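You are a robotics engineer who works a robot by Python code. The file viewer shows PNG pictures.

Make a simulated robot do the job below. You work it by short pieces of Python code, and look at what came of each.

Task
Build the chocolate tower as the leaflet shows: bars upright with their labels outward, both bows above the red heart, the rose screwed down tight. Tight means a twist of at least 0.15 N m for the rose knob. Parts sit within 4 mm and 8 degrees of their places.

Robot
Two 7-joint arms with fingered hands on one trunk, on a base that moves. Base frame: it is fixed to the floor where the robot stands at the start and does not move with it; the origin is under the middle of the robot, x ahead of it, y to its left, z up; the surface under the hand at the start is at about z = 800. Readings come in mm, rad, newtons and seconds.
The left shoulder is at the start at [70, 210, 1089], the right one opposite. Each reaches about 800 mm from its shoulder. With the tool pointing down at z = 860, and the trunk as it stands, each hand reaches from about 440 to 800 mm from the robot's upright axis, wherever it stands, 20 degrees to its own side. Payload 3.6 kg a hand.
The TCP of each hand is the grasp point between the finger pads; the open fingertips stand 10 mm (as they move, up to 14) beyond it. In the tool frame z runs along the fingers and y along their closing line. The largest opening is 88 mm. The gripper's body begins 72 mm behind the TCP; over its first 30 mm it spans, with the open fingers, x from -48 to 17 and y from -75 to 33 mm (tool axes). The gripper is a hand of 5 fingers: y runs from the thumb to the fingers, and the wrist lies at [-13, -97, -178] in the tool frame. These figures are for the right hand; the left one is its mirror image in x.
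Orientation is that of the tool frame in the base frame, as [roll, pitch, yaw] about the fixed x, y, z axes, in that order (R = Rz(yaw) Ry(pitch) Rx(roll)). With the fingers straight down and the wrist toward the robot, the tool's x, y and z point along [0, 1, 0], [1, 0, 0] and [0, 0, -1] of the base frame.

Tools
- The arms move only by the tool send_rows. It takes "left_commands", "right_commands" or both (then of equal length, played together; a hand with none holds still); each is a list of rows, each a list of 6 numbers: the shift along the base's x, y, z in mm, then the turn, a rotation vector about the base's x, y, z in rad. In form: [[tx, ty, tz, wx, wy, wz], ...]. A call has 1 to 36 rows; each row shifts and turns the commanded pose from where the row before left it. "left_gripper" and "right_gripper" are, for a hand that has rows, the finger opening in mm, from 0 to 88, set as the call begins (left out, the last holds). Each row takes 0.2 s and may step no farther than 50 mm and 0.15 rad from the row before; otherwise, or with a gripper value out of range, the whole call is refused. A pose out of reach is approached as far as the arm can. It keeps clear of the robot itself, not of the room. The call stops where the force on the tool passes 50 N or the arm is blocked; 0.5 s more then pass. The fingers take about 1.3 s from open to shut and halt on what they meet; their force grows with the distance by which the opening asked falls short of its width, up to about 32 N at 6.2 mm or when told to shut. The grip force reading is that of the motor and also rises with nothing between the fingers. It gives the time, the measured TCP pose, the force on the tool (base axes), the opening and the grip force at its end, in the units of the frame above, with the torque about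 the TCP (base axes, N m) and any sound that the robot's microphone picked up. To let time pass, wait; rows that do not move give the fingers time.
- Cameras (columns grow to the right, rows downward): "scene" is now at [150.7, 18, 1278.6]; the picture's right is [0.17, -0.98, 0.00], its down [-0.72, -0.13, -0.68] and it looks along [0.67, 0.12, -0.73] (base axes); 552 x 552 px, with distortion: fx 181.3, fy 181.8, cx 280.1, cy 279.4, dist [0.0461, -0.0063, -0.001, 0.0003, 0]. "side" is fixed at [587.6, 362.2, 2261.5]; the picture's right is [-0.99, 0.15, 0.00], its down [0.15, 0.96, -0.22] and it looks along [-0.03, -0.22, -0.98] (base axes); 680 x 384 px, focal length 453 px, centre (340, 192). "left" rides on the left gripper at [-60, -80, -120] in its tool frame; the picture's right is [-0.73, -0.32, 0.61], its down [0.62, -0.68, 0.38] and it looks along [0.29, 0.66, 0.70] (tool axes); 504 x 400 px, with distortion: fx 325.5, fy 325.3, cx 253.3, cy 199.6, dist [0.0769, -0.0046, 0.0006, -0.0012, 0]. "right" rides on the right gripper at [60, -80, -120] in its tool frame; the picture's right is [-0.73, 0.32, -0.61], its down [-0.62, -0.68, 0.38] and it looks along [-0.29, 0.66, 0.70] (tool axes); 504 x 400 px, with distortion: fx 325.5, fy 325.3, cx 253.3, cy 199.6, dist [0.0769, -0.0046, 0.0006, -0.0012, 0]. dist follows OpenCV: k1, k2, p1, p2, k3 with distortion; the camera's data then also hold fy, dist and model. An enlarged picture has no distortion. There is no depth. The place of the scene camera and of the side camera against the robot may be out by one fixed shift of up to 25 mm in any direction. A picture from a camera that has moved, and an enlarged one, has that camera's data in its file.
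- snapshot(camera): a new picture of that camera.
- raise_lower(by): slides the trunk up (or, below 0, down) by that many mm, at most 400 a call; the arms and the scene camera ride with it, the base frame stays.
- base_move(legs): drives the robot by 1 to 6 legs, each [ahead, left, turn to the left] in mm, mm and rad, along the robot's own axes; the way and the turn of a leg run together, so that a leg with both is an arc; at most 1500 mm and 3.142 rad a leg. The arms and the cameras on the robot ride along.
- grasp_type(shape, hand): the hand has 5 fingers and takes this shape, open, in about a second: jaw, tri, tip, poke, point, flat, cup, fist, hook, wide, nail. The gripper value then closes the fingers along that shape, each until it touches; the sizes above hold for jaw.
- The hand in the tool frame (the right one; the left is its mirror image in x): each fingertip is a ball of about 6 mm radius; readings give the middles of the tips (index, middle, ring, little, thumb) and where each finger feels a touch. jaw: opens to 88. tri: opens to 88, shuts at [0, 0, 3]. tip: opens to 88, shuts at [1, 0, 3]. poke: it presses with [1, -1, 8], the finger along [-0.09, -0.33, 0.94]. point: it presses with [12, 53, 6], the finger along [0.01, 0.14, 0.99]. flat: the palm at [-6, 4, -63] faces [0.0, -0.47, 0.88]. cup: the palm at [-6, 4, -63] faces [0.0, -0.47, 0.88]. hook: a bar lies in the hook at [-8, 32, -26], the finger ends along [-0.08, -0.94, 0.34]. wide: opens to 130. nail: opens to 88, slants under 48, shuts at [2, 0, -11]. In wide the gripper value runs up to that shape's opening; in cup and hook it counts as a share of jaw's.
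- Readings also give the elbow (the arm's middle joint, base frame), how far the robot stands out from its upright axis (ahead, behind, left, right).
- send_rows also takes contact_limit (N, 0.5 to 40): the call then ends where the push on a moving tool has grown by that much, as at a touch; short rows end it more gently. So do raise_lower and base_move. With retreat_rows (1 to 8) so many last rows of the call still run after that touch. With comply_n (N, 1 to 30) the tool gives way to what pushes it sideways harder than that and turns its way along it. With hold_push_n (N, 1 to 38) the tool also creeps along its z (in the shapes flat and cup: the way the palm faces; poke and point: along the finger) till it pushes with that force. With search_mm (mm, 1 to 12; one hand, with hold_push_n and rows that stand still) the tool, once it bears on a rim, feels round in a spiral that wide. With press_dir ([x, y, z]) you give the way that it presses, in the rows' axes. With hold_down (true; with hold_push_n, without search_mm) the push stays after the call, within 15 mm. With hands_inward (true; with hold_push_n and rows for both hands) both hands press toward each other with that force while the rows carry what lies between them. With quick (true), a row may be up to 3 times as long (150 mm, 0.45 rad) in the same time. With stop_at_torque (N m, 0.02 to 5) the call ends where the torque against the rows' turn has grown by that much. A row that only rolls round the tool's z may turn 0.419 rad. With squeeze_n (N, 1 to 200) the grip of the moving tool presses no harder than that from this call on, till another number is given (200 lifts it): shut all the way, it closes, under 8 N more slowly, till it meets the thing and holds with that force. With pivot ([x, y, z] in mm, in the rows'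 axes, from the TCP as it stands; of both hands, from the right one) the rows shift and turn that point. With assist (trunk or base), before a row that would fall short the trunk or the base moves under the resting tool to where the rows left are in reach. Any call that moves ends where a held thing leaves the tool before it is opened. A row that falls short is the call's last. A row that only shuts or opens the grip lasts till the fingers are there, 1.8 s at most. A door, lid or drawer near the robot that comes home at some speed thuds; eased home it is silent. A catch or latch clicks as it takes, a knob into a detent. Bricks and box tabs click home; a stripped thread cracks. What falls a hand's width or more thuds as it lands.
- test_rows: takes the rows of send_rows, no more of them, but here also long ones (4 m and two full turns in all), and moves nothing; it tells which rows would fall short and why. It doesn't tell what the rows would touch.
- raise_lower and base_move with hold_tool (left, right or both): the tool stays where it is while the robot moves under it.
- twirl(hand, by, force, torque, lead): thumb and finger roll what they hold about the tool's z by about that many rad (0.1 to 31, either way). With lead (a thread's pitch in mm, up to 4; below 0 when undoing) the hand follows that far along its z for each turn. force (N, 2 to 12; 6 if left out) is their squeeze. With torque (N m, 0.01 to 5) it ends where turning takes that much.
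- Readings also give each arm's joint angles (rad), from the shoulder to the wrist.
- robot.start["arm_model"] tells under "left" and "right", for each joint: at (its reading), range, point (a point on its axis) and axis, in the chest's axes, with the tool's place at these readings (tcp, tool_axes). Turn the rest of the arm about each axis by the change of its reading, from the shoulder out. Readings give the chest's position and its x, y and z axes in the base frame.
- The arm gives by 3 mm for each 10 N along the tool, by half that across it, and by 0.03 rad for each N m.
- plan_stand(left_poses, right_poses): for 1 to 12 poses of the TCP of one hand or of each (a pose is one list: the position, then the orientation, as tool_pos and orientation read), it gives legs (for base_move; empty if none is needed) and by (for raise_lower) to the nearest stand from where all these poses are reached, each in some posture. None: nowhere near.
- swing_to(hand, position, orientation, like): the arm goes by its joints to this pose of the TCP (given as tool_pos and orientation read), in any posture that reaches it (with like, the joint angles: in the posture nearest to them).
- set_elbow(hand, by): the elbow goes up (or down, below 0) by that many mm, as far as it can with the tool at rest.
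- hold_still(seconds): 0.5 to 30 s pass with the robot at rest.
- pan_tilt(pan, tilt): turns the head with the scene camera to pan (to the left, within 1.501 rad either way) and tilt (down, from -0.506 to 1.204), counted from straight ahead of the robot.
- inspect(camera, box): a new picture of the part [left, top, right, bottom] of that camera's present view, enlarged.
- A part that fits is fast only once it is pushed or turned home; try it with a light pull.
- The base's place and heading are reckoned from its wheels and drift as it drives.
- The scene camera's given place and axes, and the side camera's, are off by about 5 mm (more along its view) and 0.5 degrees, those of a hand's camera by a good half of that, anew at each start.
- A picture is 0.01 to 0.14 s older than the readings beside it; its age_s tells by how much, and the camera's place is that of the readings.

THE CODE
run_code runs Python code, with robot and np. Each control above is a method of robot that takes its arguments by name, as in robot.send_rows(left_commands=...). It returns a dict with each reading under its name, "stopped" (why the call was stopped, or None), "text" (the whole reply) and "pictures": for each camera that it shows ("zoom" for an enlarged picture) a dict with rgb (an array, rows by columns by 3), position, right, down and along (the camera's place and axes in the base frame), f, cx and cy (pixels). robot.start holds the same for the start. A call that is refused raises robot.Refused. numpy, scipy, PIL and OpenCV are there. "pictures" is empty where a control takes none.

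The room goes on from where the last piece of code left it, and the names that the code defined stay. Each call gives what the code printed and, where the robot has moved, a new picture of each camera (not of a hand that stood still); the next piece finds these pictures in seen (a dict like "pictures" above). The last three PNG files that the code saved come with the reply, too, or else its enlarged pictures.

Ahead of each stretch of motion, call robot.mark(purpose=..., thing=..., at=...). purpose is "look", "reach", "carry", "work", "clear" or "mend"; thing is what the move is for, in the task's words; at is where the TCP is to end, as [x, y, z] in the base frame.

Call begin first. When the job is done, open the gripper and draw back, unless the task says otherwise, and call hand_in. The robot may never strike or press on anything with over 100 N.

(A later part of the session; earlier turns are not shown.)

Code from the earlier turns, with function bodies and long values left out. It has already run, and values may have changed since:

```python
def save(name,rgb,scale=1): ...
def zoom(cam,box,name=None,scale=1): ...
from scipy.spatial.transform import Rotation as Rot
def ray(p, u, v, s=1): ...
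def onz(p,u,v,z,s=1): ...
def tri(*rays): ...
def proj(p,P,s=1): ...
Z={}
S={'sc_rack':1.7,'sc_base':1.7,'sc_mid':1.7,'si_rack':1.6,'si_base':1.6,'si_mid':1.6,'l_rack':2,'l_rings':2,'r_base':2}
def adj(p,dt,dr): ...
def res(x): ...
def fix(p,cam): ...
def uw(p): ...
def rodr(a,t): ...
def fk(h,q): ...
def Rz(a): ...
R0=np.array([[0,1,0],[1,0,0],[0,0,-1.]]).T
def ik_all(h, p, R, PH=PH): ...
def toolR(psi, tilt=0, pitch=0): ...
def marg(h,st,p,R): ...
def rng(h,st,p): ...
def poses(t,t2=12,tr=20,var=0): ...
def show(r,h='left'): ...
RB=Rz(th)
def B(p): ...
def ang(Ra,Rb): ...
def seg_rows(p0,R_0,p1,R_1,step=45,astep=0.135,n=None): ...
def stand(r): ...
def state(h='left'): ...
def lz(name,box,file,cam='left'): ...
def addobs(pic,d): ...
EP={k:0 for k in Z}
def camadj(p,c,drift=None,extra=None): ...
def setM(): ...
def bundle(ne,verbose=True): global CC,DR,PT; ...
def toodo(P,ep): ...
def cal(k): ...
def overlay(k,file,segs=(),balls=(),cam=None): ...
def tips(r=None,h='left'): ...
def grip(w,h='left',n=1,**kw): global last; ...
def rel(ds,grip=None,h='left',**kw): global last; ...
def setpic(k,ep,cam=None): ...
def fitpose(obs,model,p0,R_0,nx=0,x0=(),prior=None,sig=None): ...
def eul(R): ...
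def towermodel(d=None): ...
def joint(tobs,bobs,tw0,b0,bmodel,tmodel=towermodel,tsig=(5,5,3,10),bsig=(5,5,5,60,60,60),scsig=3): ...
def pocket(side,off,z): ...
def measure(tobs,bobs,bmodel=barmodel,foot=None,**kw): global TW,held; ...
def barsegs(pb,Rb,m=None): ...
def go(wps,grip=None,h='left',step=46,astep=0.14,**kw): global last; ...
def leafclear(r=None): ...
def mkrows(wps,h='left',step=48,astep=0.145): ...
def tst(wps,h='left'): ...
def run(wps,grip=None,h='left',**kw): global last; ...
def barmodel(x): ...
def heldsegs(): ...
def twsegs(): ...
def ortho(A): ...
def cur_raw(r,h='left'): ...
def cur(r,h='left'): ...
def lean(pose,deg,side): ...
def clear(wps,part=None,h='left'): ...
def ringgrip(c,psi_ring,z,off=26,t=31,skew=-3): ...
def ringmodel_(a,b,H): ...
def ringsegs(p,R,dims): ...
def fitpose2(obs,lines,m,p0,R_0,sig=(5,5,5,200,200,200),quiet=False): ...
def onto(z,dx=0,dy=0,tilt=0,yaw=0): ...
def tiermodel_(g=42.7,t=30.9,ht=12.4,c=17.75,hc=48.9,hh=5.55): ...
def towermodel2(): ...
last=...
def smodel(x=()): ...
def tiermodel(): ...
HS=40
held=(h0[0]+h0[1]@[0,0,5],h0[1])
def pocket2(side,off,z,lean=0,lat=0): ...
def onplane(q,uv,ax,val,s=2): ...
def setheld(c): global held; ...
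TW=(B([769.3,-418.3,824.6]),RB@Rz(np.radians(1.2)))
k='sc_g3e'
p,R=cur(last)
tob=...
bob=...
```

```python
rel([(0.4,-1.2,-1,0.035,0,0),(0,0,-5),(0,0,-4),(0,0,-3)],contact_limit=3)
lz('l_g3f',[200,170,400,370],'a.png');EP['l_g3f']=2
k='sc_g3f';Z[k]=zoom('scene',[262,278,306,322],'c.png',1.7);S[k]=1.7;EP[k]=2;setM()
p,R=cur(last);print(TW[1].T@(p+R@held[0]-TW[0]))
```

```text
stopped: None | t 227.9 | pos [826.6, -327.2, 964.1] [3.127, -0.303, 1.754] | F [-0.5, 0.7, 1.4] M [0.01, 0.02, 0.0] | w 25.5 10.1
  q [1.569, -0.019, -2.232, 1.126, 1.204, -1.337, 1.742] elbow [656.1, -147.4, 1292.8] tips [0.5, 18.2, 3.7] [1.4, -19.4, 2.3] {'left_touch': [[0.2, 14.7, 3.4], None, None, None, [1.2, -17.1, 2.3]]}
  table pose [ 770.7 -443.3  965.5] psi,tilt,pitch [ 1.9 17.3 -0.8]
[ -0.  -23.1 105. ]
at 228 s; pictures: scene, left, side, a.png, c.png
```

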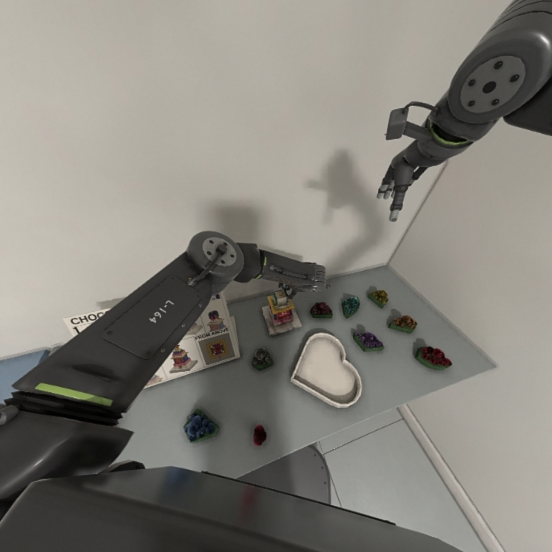

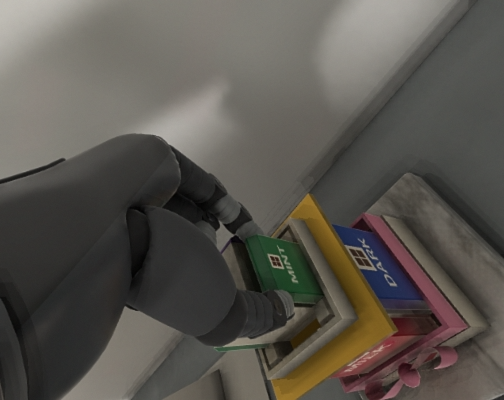

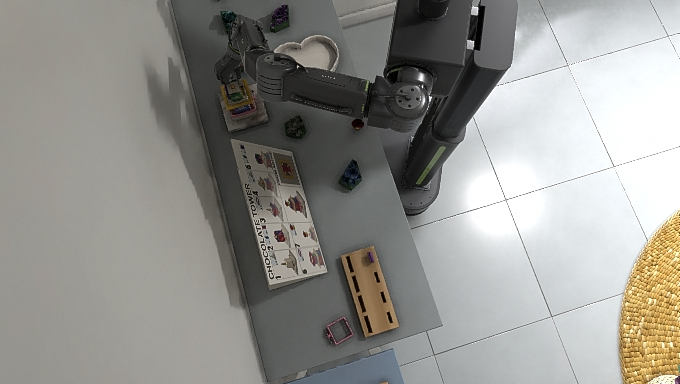

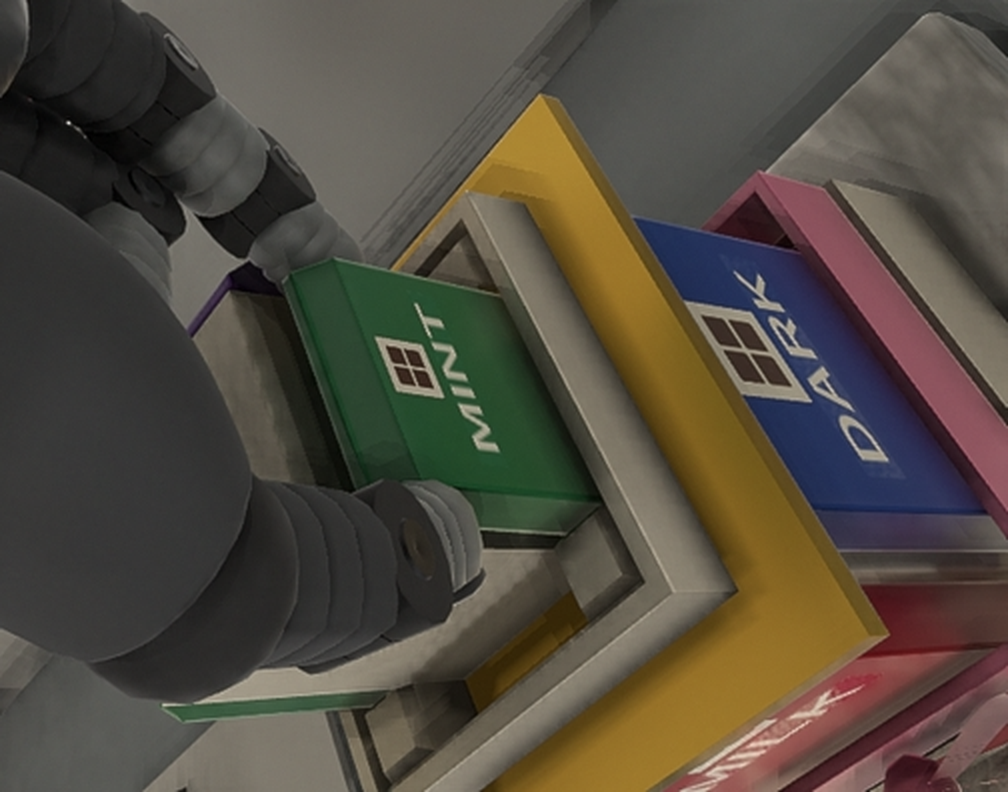

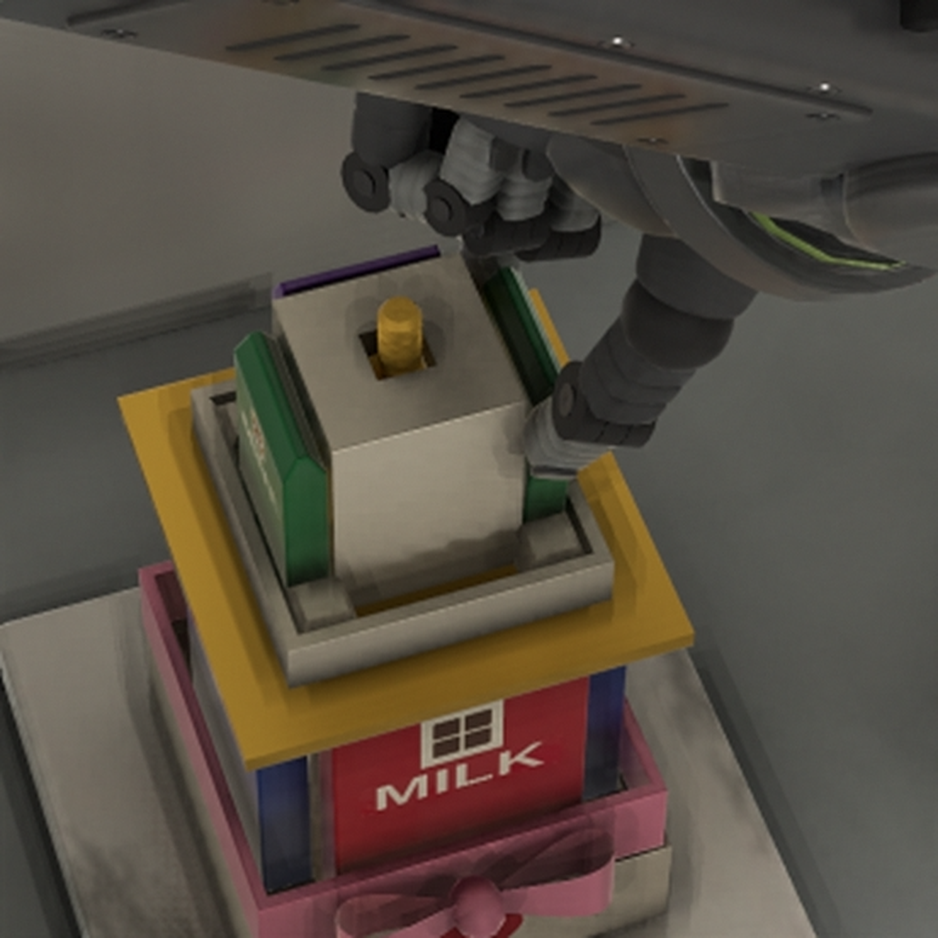

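```python
rel([(0,1.5,0,-0.035,0,0)],contact_limit=2.5)
robot.mark(purpose='clear',thing='small green bar (right)',at=B([768,-447,1008]).tolist())
grip(40)
p_now=uw(cur(last)[0])
run([(p_now+[0,-1.5,20],None),(p_now+[-2,-4,44],None)])
lz('l_g3g',[220,190,420,390],'a.png');EP['l_g3g']=2
k='sc_g3g';Z[k]=zoom('scene',[262,278,306,322],'c.png',1.7);S[k]=1.7;EP[k]=2;setM()
```

```text
stopped: None | t 228.6 | pos [826.2, -325.4, 964.0] [3.129, -0.268, 1.752] | F [0.6, 0.9, 1.3] M [0.01, 0.0, -0.02] | w 27.3 10.6
  q [1.58, 0.009, -2.227, 1.173, 1.185, -1.316, 1.78] elbow [660.5, -138.6, 1295.1] tips [0.5, 18.2, 3.7] [0.0, -19.9, 2.0] {'left_touch': [[-0.3, 15.1, 2.7], None, None, None, [-0.4, -17.1, 2.0]]}
  table pose [ 770.1 -442.3  964.1] psi,tilt,pitch [ 1.9 15.2 -0.7]
stopped: None | t 230.3 | pos [825.8, -326.8, 962.3] [3.13, -0.267, 1.753] | F [-0.1, 0.5, -0.3] M [-0.01, 0.0, 0.02] | w 39.6 0.0
  q [1.578, 0.009, -2.227, 1.175, 1.183, -1.314, 1.782] elbow [660.5, -138.6, 1295.1] tips [-0.2, 25.9, 4.2] [1.3, -26.8, 1.9] {}
  table pose [ 771.7 -442.6  964.1] psi,tilt,pitch [ 1.8 15.4 -0.7]
stopped: None | t 231.3 | pos [823.0, -329.4, 1006.4] [3.13, -0.267, 1.753] | F [-0.3, 1.0, -0.2] M [-0.02, 0.01, 0.03] | w 39.5 0.1
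  q [1.677, 0.03, -2.199, 1.251, 1.239, -1.363, 1.766] elbow [661.7, -132.1, 1325.3] tips [-0.2, 25.9, 4.2] [1.3, -26.8, 1.9] {}
  table pose [ 768.7 -446.8 1006.8] psi,tilt,pitch [ 1.8 15.1 -0.7]
at 231 s; pictures: scene, left, side, a.png, c.png
```

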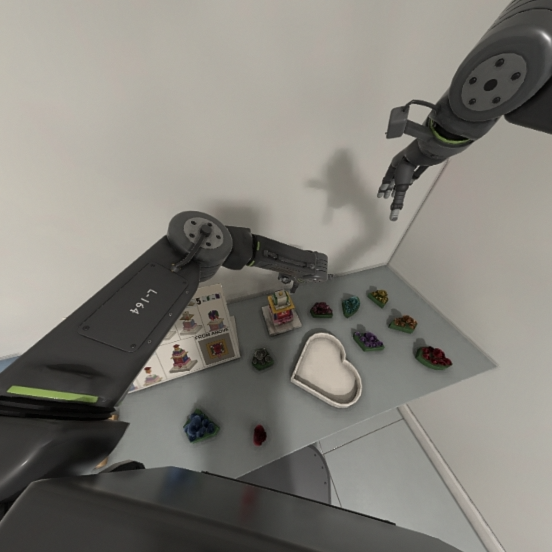

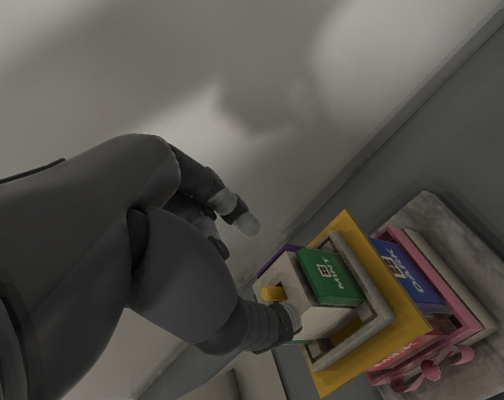

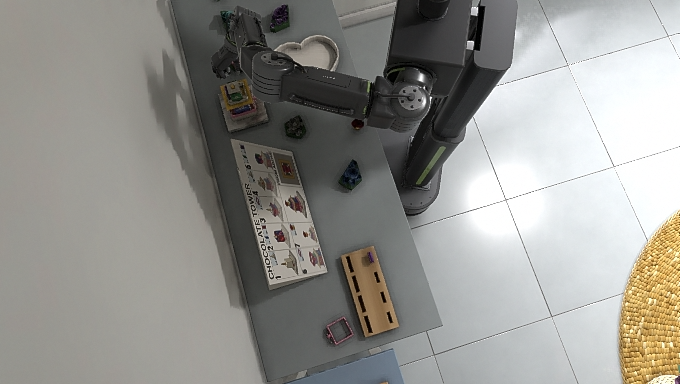

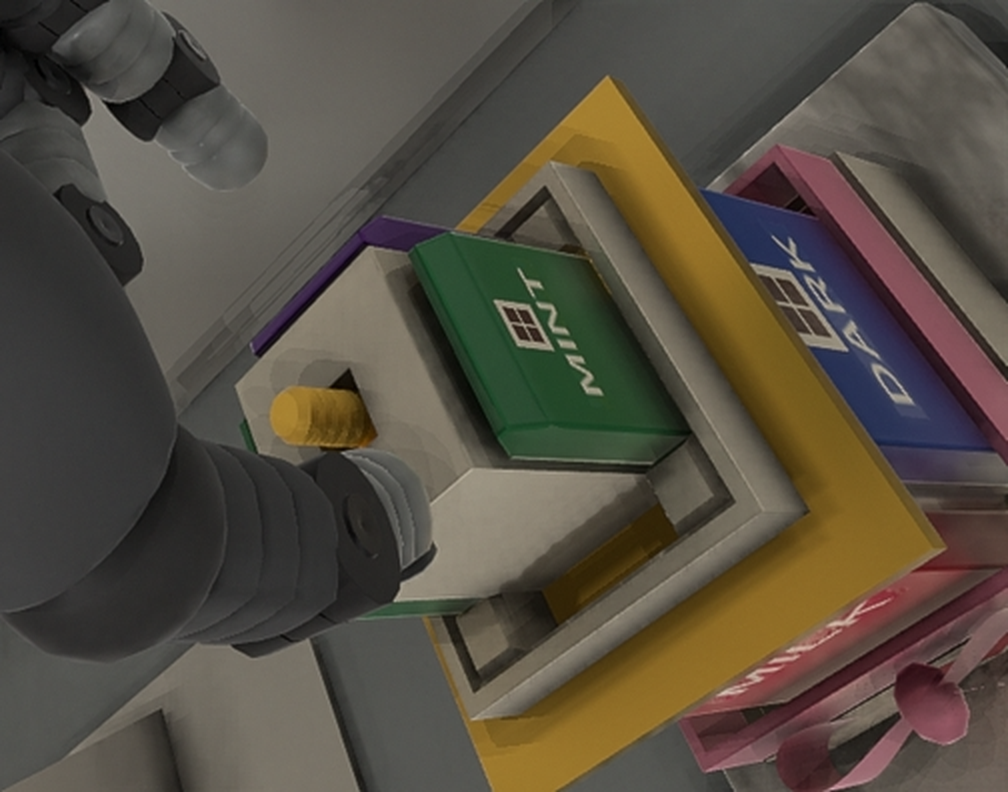

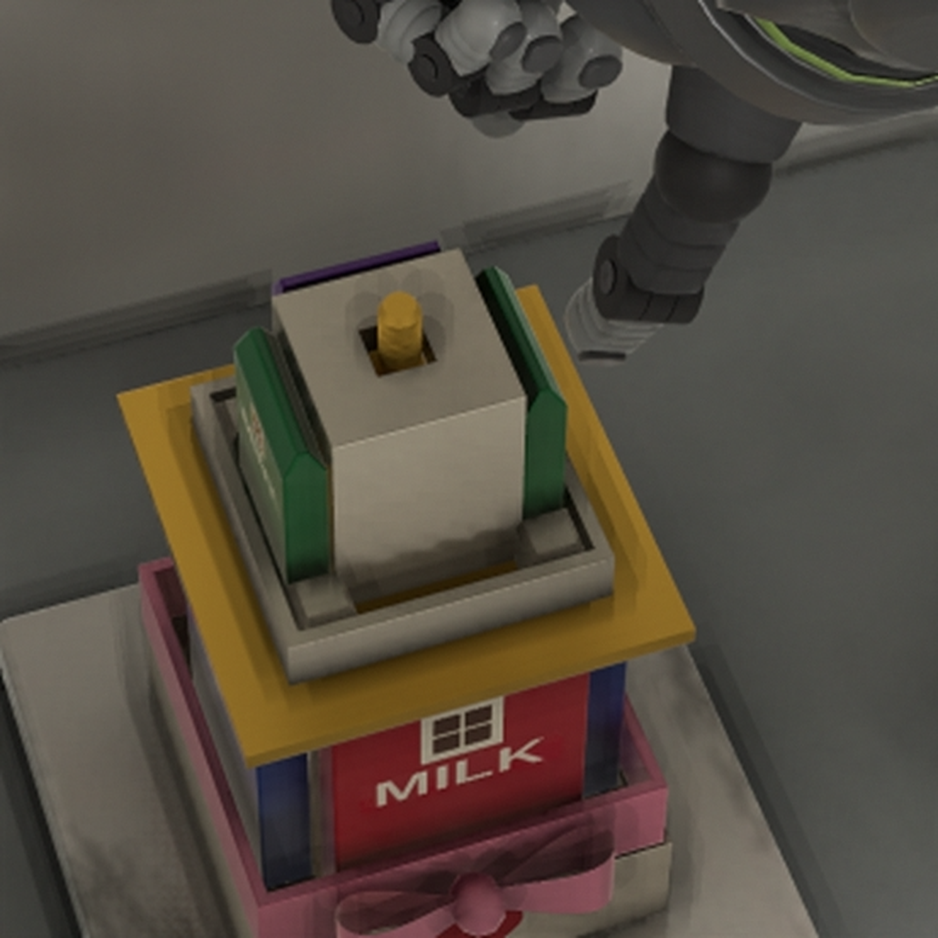

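```python
wps=[((715,-430,1012),toolR(-16,15)),((675,-200,985),toolR(-54,12)),((655,0,972),toolR(-73,14)),((600,110,945),toolR(-84,15)),((528,185,900),toolR(-89,15)),((510.5,197,877),toolR(-90,15))]
if tst(wps) and clear(wps)>20:
    robot.mark(purpose='reach',thing='small purple bar (front)',at=B([510.5,197,847.6]).tolist())
    run(wps)
    lz('l_p4a',[220,200,380,360],'a.png');EP['l_p4a']=2;setM()
```

```text
20 every row is in reach
leaflet clearance (37.8, array([ 678., -214.,  987.]), 5)
stopped: None | t 236.6 | pos [475.8, 269.8, 877.1] [3.139, -0.257, 0.151] | F [1.1, -0.9, 0.3] M [-0.02, -0.02, -0.01] | w 39.5 0.1
  q [-0.157, 1.717, -1.672, 1.578, 0.869, 0.976, -0.51] elbow [473.8, 269.6, 1328.7] tips [-0.2, 25.9, 4.2] [1.3, -26.8, 1.9] {}
  table pose [510.6 197.9 877.3] psi,tilt,pitch [-89.9  14.8  -0.1]
at 237 s; pictures: scene, left, side, a.png
```

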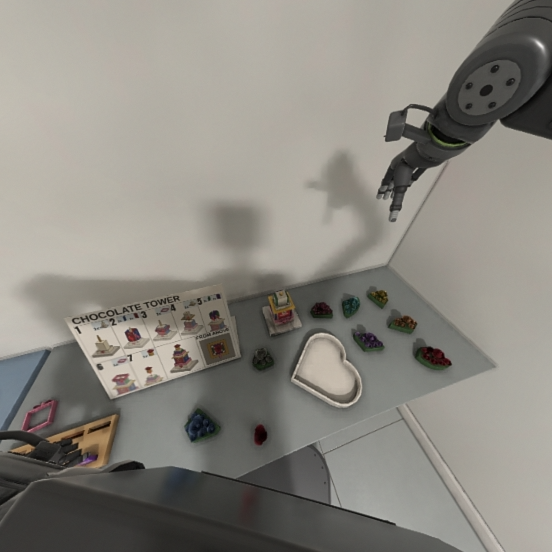

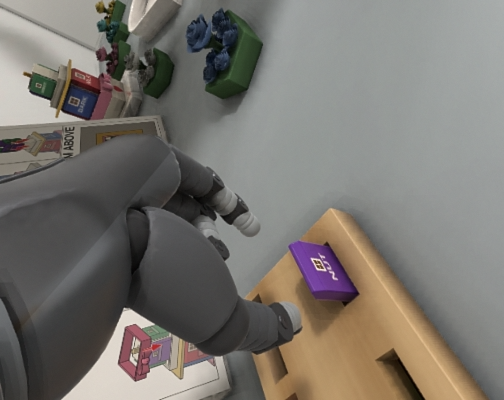

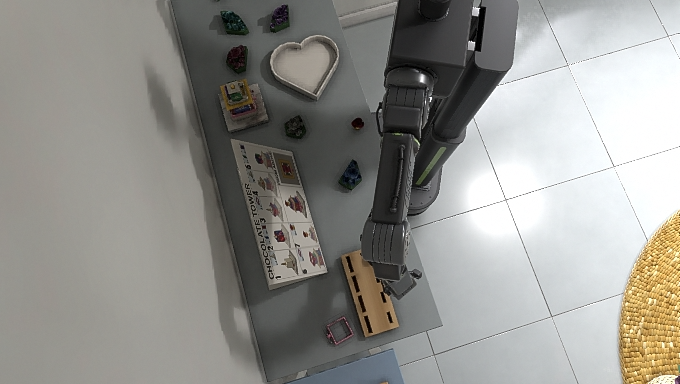

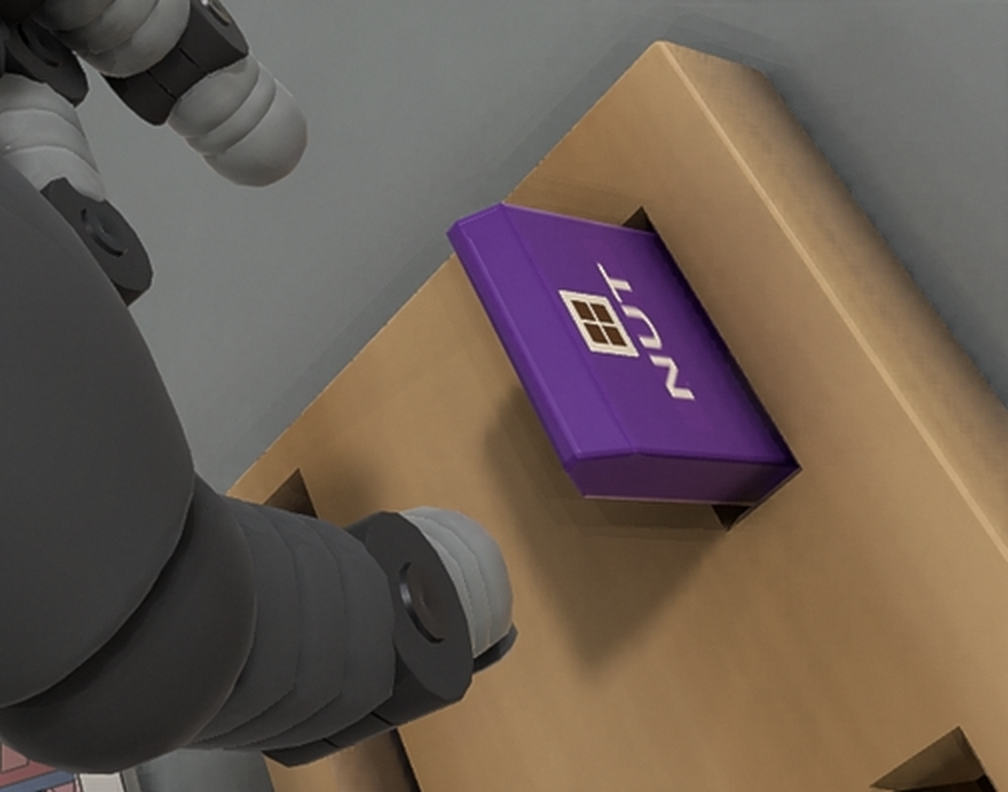

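```python
o=dict(rgR=(460,222),bkR=(447,233),chR=(502,204),rgL=(578,457),bkL=(564,468),chL=(633,452),cbL=(585,497))
pb,Rb_,_=fitpose({'l_p4a':o},smodel,B([505.6,197,851.6]),RB,sig=(5,5,1.5,20,20,50))
c=pb+Rb_@[4,0,0];print(uw(c),eul(Rb_))
q=cal('l_p4a');print([uw(onz(q,*o[n],851.6 if n[0]!='c' else 847.6,2)) for n in o])
T=tips();print(uw(T[0]),uw(T[4]),uw((T[0]+T[4])/2))
wps=[((510,197,847),None),((510,197,893),None),((545,170,930),toolR(-89,15)),((615,90,975),toolR(-84,15)),((655,-20,985),toolR(-76,14)),((672,-205,992),toolR(-70,14)),((705,-375,1010),toolR(-84,15)),((742,-418,1018),toolR(-89,15)),((746,-418,964),toolR(-89,15))]
tst(wps);clear(wps)
```

```text
fit rms 0.9 max 2.29 x []
[510.  199.  852.3] [0.5, 0.62, 0.87]
[array([509.4, 183.7, 851.6]), array([511.6, 183.5, 851.6]), array([506.1, 183.2, 847.6]), array([509.6, 213.1, 851.6]), array([511.7, 213. , 851.6]), array([506.4, 214.5, 847.6]), array([513.9, 214.7, 847.6])]
[511.5 172.  873.2] [512.3 224.7 875.7] [511.9 198.4 874.4]
22 every row is in reach
leaflet clearance (52.0, array([ 672., -205.,  992.]), 5)
at 237 s; pictures: scene, side
```

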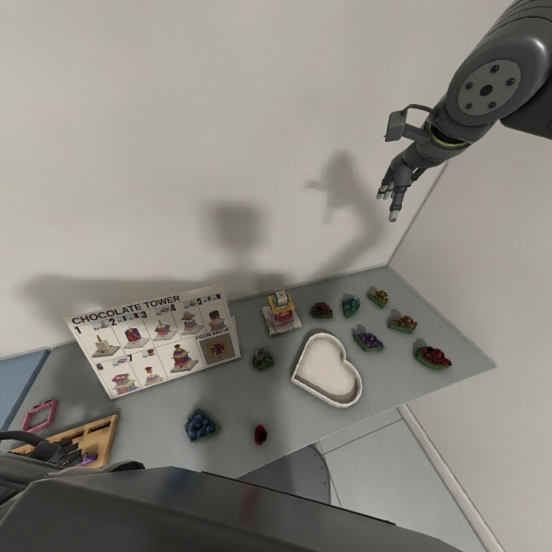

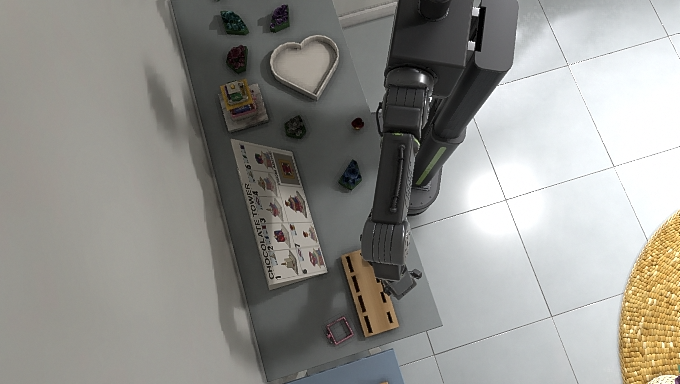

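```python
rel([(-2.4,0.5,-14),(0,0,-15.5)],contact_limit=3)
if last['stopped'] is None:
    grip(0,squeeze_n=10)
lz('l_p4b',[200,180,370,350],'a.png');EP['l_p4b']=2;setM()
```

```text
stopped: None | t 239.1 | pos [471.8, 268.8, 847.2] [3.141, -0.257, 0.152] | F [-0.5, -0.1, 0.5] M [0.0, 0.0, 0.02] | w 39.5 0.0
  q [-0.157, 1.621, -1.669, 1.492, 0.881, 0.965, -0.513] elbow [470.0, 272.7, 1298.2] tips [-0.2, 25.9, 4.2] [1.3, -26.8, 1.9] {}
  table pose [507.  195.9 847. ] psi,tilt,pitch [-90.   14.7   0. ]
stopped: None | t 240.6 | pos [472.1, 268.6, 847.3] [3.141, -0.257, 0.152] | F [0.6, -0.5, -0.5] M [0.0, -0.03, 0.0] | w 26.5 10.2
  q [-0.157, 1.621, -1.669, 1.492, 0.881, 0.965, -0.513] elbow [470.0, 272.7, 1298.2] tips [0.3, 17.5, 2.9] [0.3, -21.2, 2.3] {'left_touch': [[-0.4, 15.4, 3.3], None, None, None, [0.5, -17.3, 2.4]]}
  table pose [507.3 195.8 847.3] psi,tilt,pitch [-90.   14.7   0. ]
at 241 s; pictures: scene, left, side, a.png
```

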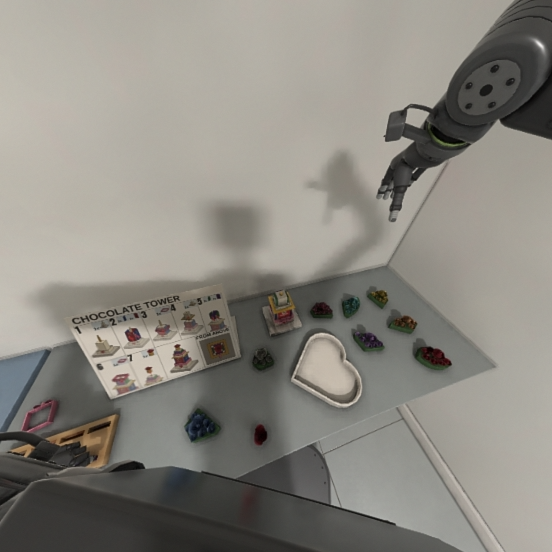

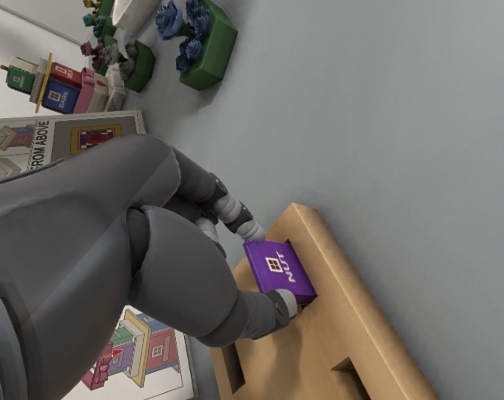

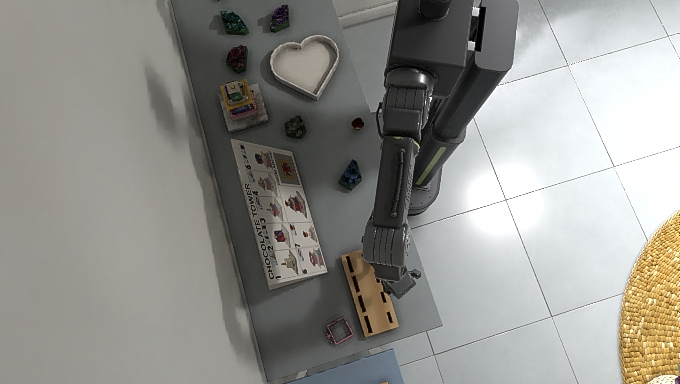

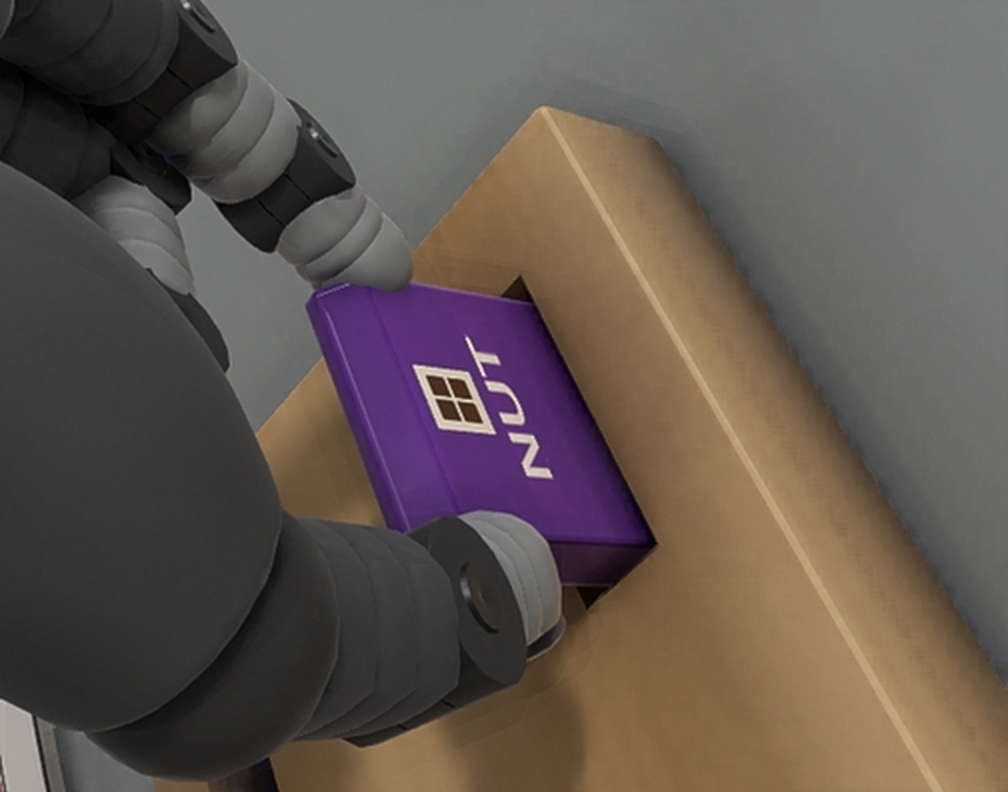

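```python
o=dict(rgR=(318,291),bkR=(306,304))
m=smodel();m.update(l1=(0,16,-10),l2=(0,16,-30),r1=(0,-16,-10),r2=(0,-16,-30),b1=(8,16,-10),b2=(8,16,-30))
lines={'l_p4b':[('bkR','bkL',(387,522)),('rgR','rgL',(405,517)),('l1','l2',(552,542)),('l1','l2',(655,544)),('b1','b2',(565,585)),('b1','b2',(610,586)),('r1','r2',(425,285)),('r1','r2',(535,303)),('chR','chL',(455,505)),('chR','chL',(378,305))]}
pb,Rb_=fitpose2({'l_p4b':o},lines,m,B([506,198.5,852]),RB,sig=(3,3,1,20,20,30))
print(uw(pb+Rb_@[4,0,0]),eul(Rb_));p,R=cur(last)
print([Rb_.T@(t-pb) for t in tips()][::4],[Rb_.T@(p+R@np.array(t)-pb) for t in last['left_touch'] if t])
overlay('l_p4b','a.png',[(pb+Rb_@m[a],pb+Rb_@m[b]) for a,b in [('rgR','rgL'),('bkR','bkL'),('chR','chL'),('chR','botR'),('chL','botL'),('cbL','botLb')]],[(t,6) for t in tips()[::4]])
```

```text
fit rms 0.66 max 1.93
[510.5 197.5 851.5] [-0.97, 0.15, -0.18]
[array([  2.1, -19.2,  -7. ]), array([ 1.3, 19.5, -6.3])] [array([  1.5, -17.1,  -7.5]), array([ 1.6, 15.6, -6.3])]
at 241 s; pictures: a.png
```

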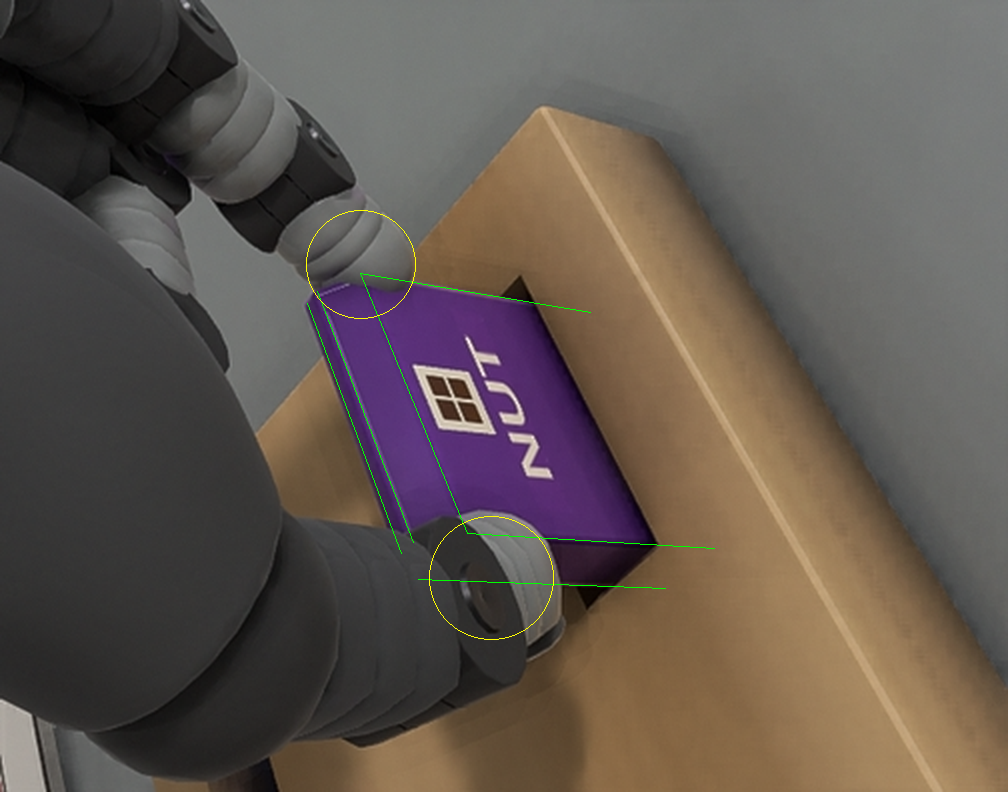

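```python
setheld([510.4,197.5,851.8])
TW=(B([768.8,-417.6,824.8]),RB@Rz(np.radians(0.8)))
robot.mark(purpose='carry',thing='small purple bar (front)',at=B(pocket2('front',22.5,105)[0]).tolist())
p_now=uw(cur(last)[0])
run([(p_now+[0,0,12],None),(p_now+[0,0,46],None,2)])
lz('l_p4c',[200,180,370,350],'a.png');EP['l_p4c']=2;setM()
```

```text
[-6.  -1.7 35.1]
stopped: None | t 241.7 | pos [472.0, 267.6, 892.7] [3.141, -0.257, 0.152] | F [0.5, -0.1, -1.0] M [0.01, -0.02, 0.01] | w 27.2 10.0
  q [-0.171, 1.765, -1.681, 1.632, 0.88, 0.986, -0.532] elbow [477.0, 270.7, 1347.1] tips [0.3, 17.5, 2.9] [0.3, -21.2, 2.3] {'left_touch': [[0.3, 14.8, 2.7], None, None, None, [0.6, -17.3, 2.1]]}
  table pose [505.2 195.5 893.9] psi,tilt,pitch [-89.9  14.8   0. ]
at 242 s; pictures: scene, left, side, a.png
```

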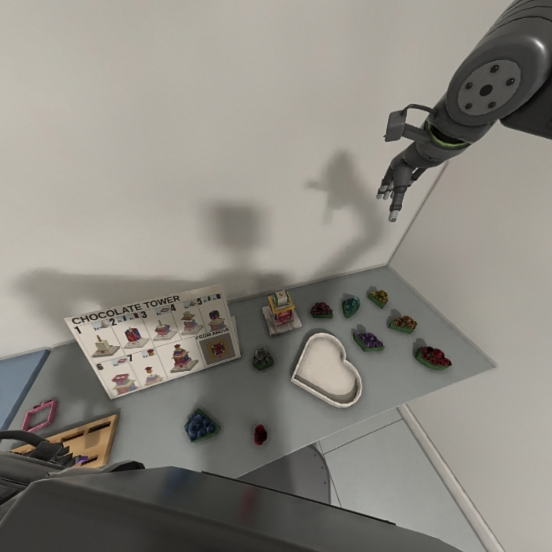

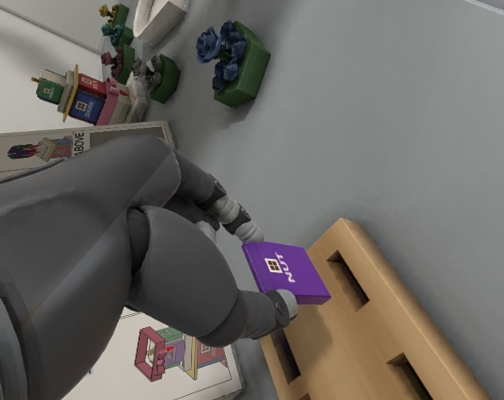

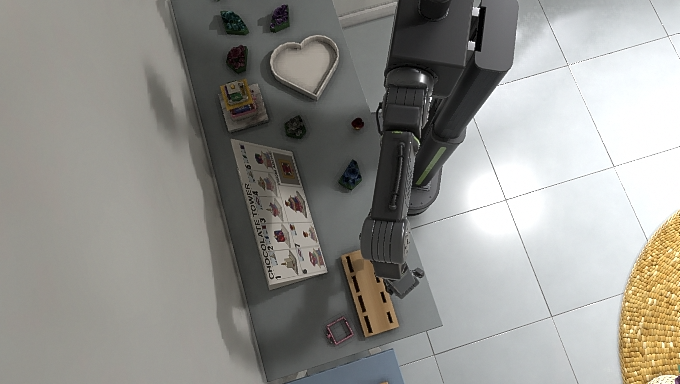

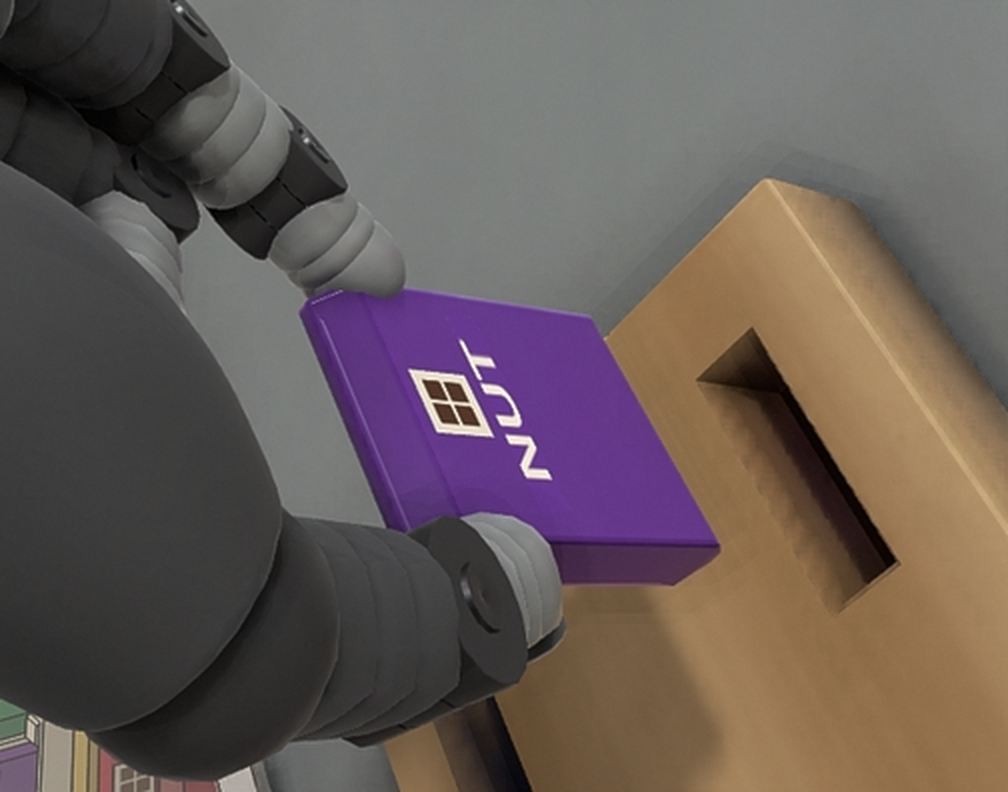

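```python
hv,Rh=pocket2('front',28,156,0.5);print(hv,Rot.from_matrix(Rh@R0.T).as_euler('ZXY',degrees=True))
wps=[((545,170,932),toolR(-89,15)),((615,90,975),toolR(-84,15)),((655,-20,985),toolR(-76,14)),((672,-205,992),toolR(-70,14)),((700,-360,1010),toolR(-83,15)),((722,-412,1018),toolR(-88,15)),(hv,Rh)]
ok=tst(wps);cl=clear(wps,[[0,0,-5]])
if ok and cl>20:
    run(wps);print(leafclear())
    lz('l_p4d',[200,190,400,390],'a.png');EP['l_p4d']=2
    k='sc_p4d';Z[k]=zoom('scene',[258,272,308,322],'c.png',1.7);S[k]=1.7;EP[k]=2;setM()
```

```text
[ 737.4 -419.8 1016.3] [-89.2  15.2   0. ]
19 every row is in reach
leaflet clearance (51.0, array([ 677., -233.,  995.]), 18)
stopped: None | t 247.1 | pos [790.4, -307.0, 1016.4] [3.137, -0.273, 0.165] | F [0.6, 0.8, 0.4] M [0.01, 0.0, -0.02] | w 25.9 9.7
  q [1.328, 0.688, -1.628, 1.758, 1.011, -0.761, 0.089] elbow [665.2, 61.8, 1249.3] tips [1.1, 18.9, 4.0] [1.0, -20.5, 2.2] {'left_touch': [[0.7, 16.9, 2.3], None, None, None, [0.0, -16.0, 2.4]]}
  table pose [ 739.2 -419.7 1016.1] psi,tilt,pitch [-89.1  15.6  -0.2]
177.7
at 247 s; pictures: scene, left, side, a.png, c.png
```

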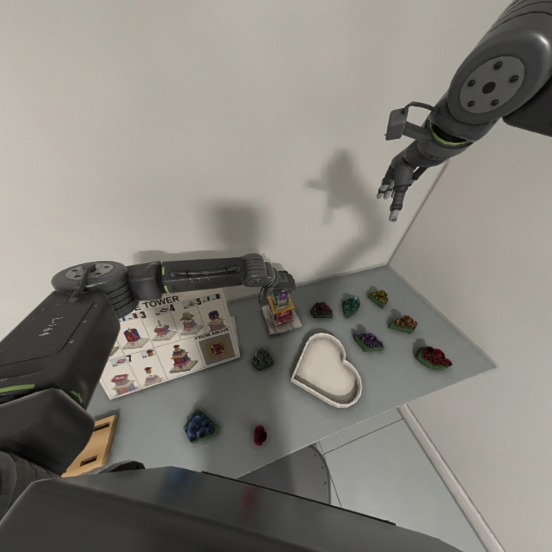

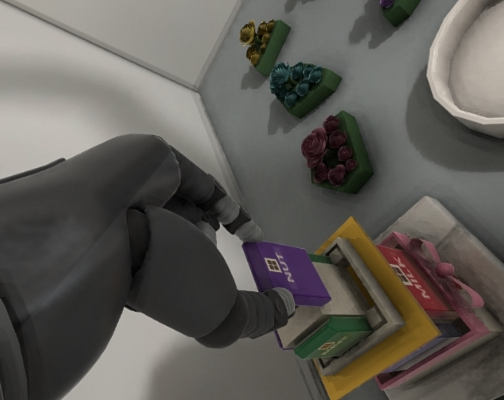

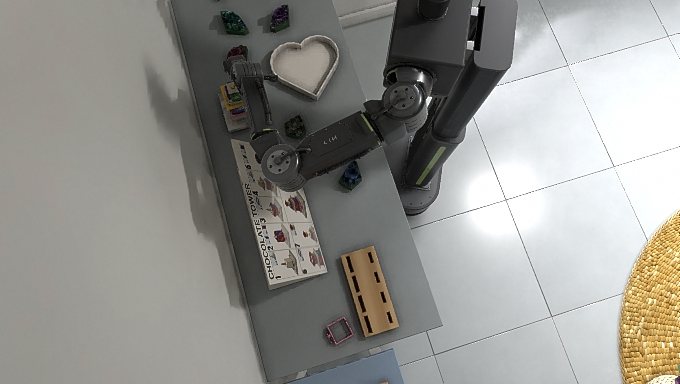

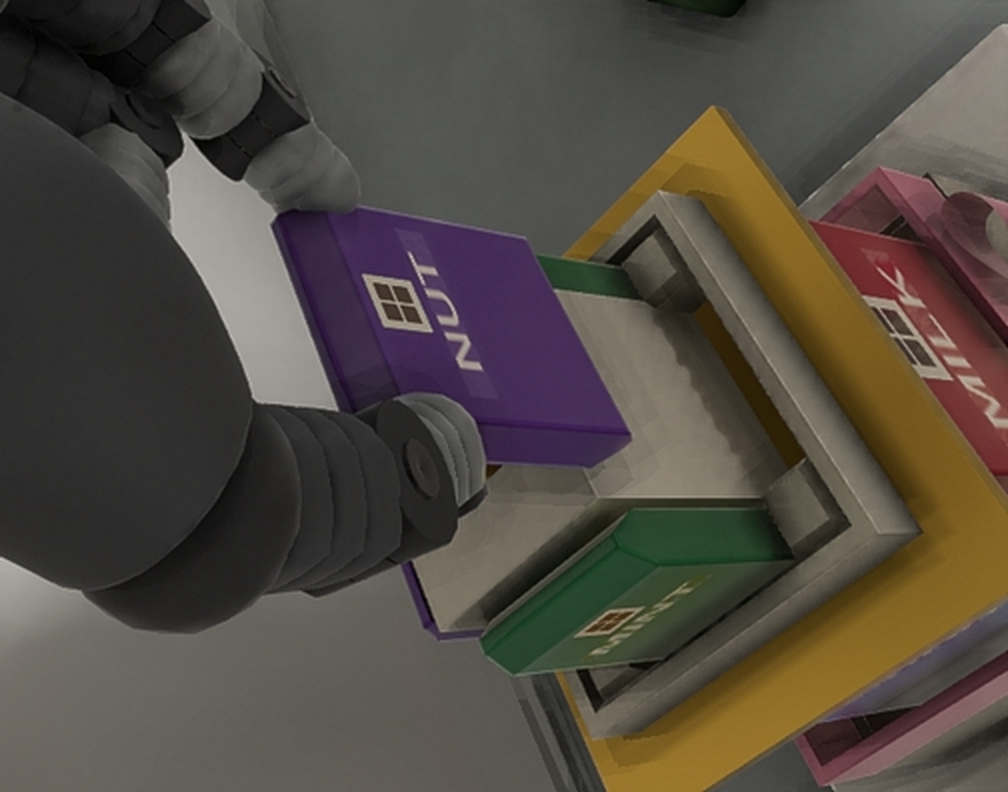

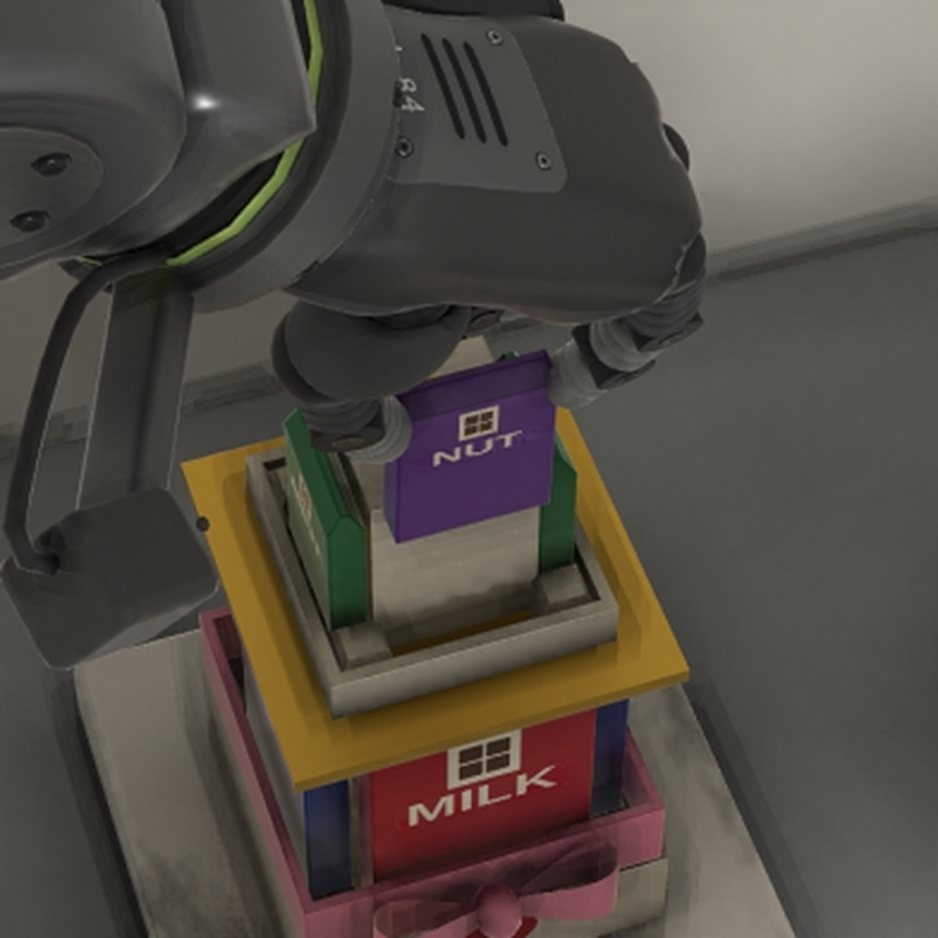

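```python
tob={'l_p4d':dict(cFL=(597,498),tFR=(662,190),tFL=(877,535),tBL=(592,740),gFR=(714,105)),
     'sc_p4d':dict(cFL=(371,511),tBL=(246,456),tFL=(331,687),tFR=(617,610),gBL=(180,465),gFR=(689,672))}
bob={'l_p4d':dict(rgR=(282,214),bkR=(272,225),botR=(526,239),botL=(632,438),botLb=(590,466)),
     'sc_p4d':dict(botL=(397,542),botR=(551,502),bkR=(546,351),botLb=(384,511))}
measure(tob,bob,bmodel=smodel,tmodel=tiermodel,foot=[4,0,-HS],tsig=(4,4,3,25),bsig=(3,3,2,40,40,40))
```

```text
l_p4d {'cFL': [0.0, 0.1], 'tFR': [-0.5, 0.1], 'tFL': [0.4, -0.0], 'tBL': [0.0, -0.0], 'gFR': [0.4, -0.1]}
  sc_p4d {'cFL': [-0.0, -0.0], 'tBL': [0.1, 0.1], 'tFL': [0.1, -0.2], 'tFR': [0.1, -0.6], 'gBL': [0.3, -0.0], 'gFR': [-0.1, 0.1]}
  l_p4d {'rgR': [0.1, 0.1], 'bkR': [0.3, 0.1], 'botR': [-0.3, -0.5], 'botL': [-0.4, -0.5], 'botLb': [-0.1, 0.6]}
  sc_p4d {'botL': [-0.2, 0.2], 'botR': [-0.1, 0.1], 'bkR': [0.1, 0.0], 'botLb': [-0.2, 0.2]}
tower [ 769.5 -417.6  826. ] [0.73, 0.0, 0.0] | part [ 739.3 -418.6 1020.2] [1.79, 0.81, 1.97] | scene shift [ 2.5  0.8 -1.2]
foot in tool [-6.2 -2.7 35.6] foot in tower [-26.7   0.8 154.2] top in tower [-26.1  -0.5 194.2]
at 247 s; pictures: none, as the robot has not moved
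```

```python
a=pocket2('front',25,143,1);b=pocket2('front',23.4,121,1);print(a[0],b[0],Rot.from_matrix(b[1]@R0.T).as_euler('ZXY',degrees=True))
run([a,(b[0],b[1],2)],contact_limit=3)
lz('l_p4e',[200,190,400,390],'a.png');EP['l_p4e']=2
k='sc_p4e';Z[k]=zoom('scene',[262,282,302,322],'c.png',1.7);S[k]=1.7;EP[k]=2;setM()
```

```text
[ 739.7 -419.2 1004.9] [ 741.3 -419.2  982.9] [-89.6  17.4  -2.2]
stopped: None | t 248.9 | pos [793.6, -304.1, 982.8] [3.103, -0.3, 0.159] | F [-0.3, 1.1, -0.5] M [0.0, 0.01, 0.03] | w 25.9 10.3
  q [1.246, 0.691, -1.635, 1.728, 0.904, -0.67, 0.093] elbow [660.6, 64.0, 1225.6] tips [1.1, 18.9, 4.0] [1.0, -20.5, 2.2] {'left_touch': [[0.8, 15.8, 5.1], None, None, None, [0.1, -15.7, 2.0]]}
  table pose [ 740.5 -417.5  983.6] psi,tilt,pitch [-89.5  17.3  -2.2]
at 249 s; pictures: scene, left, side, a.png, c.png
```

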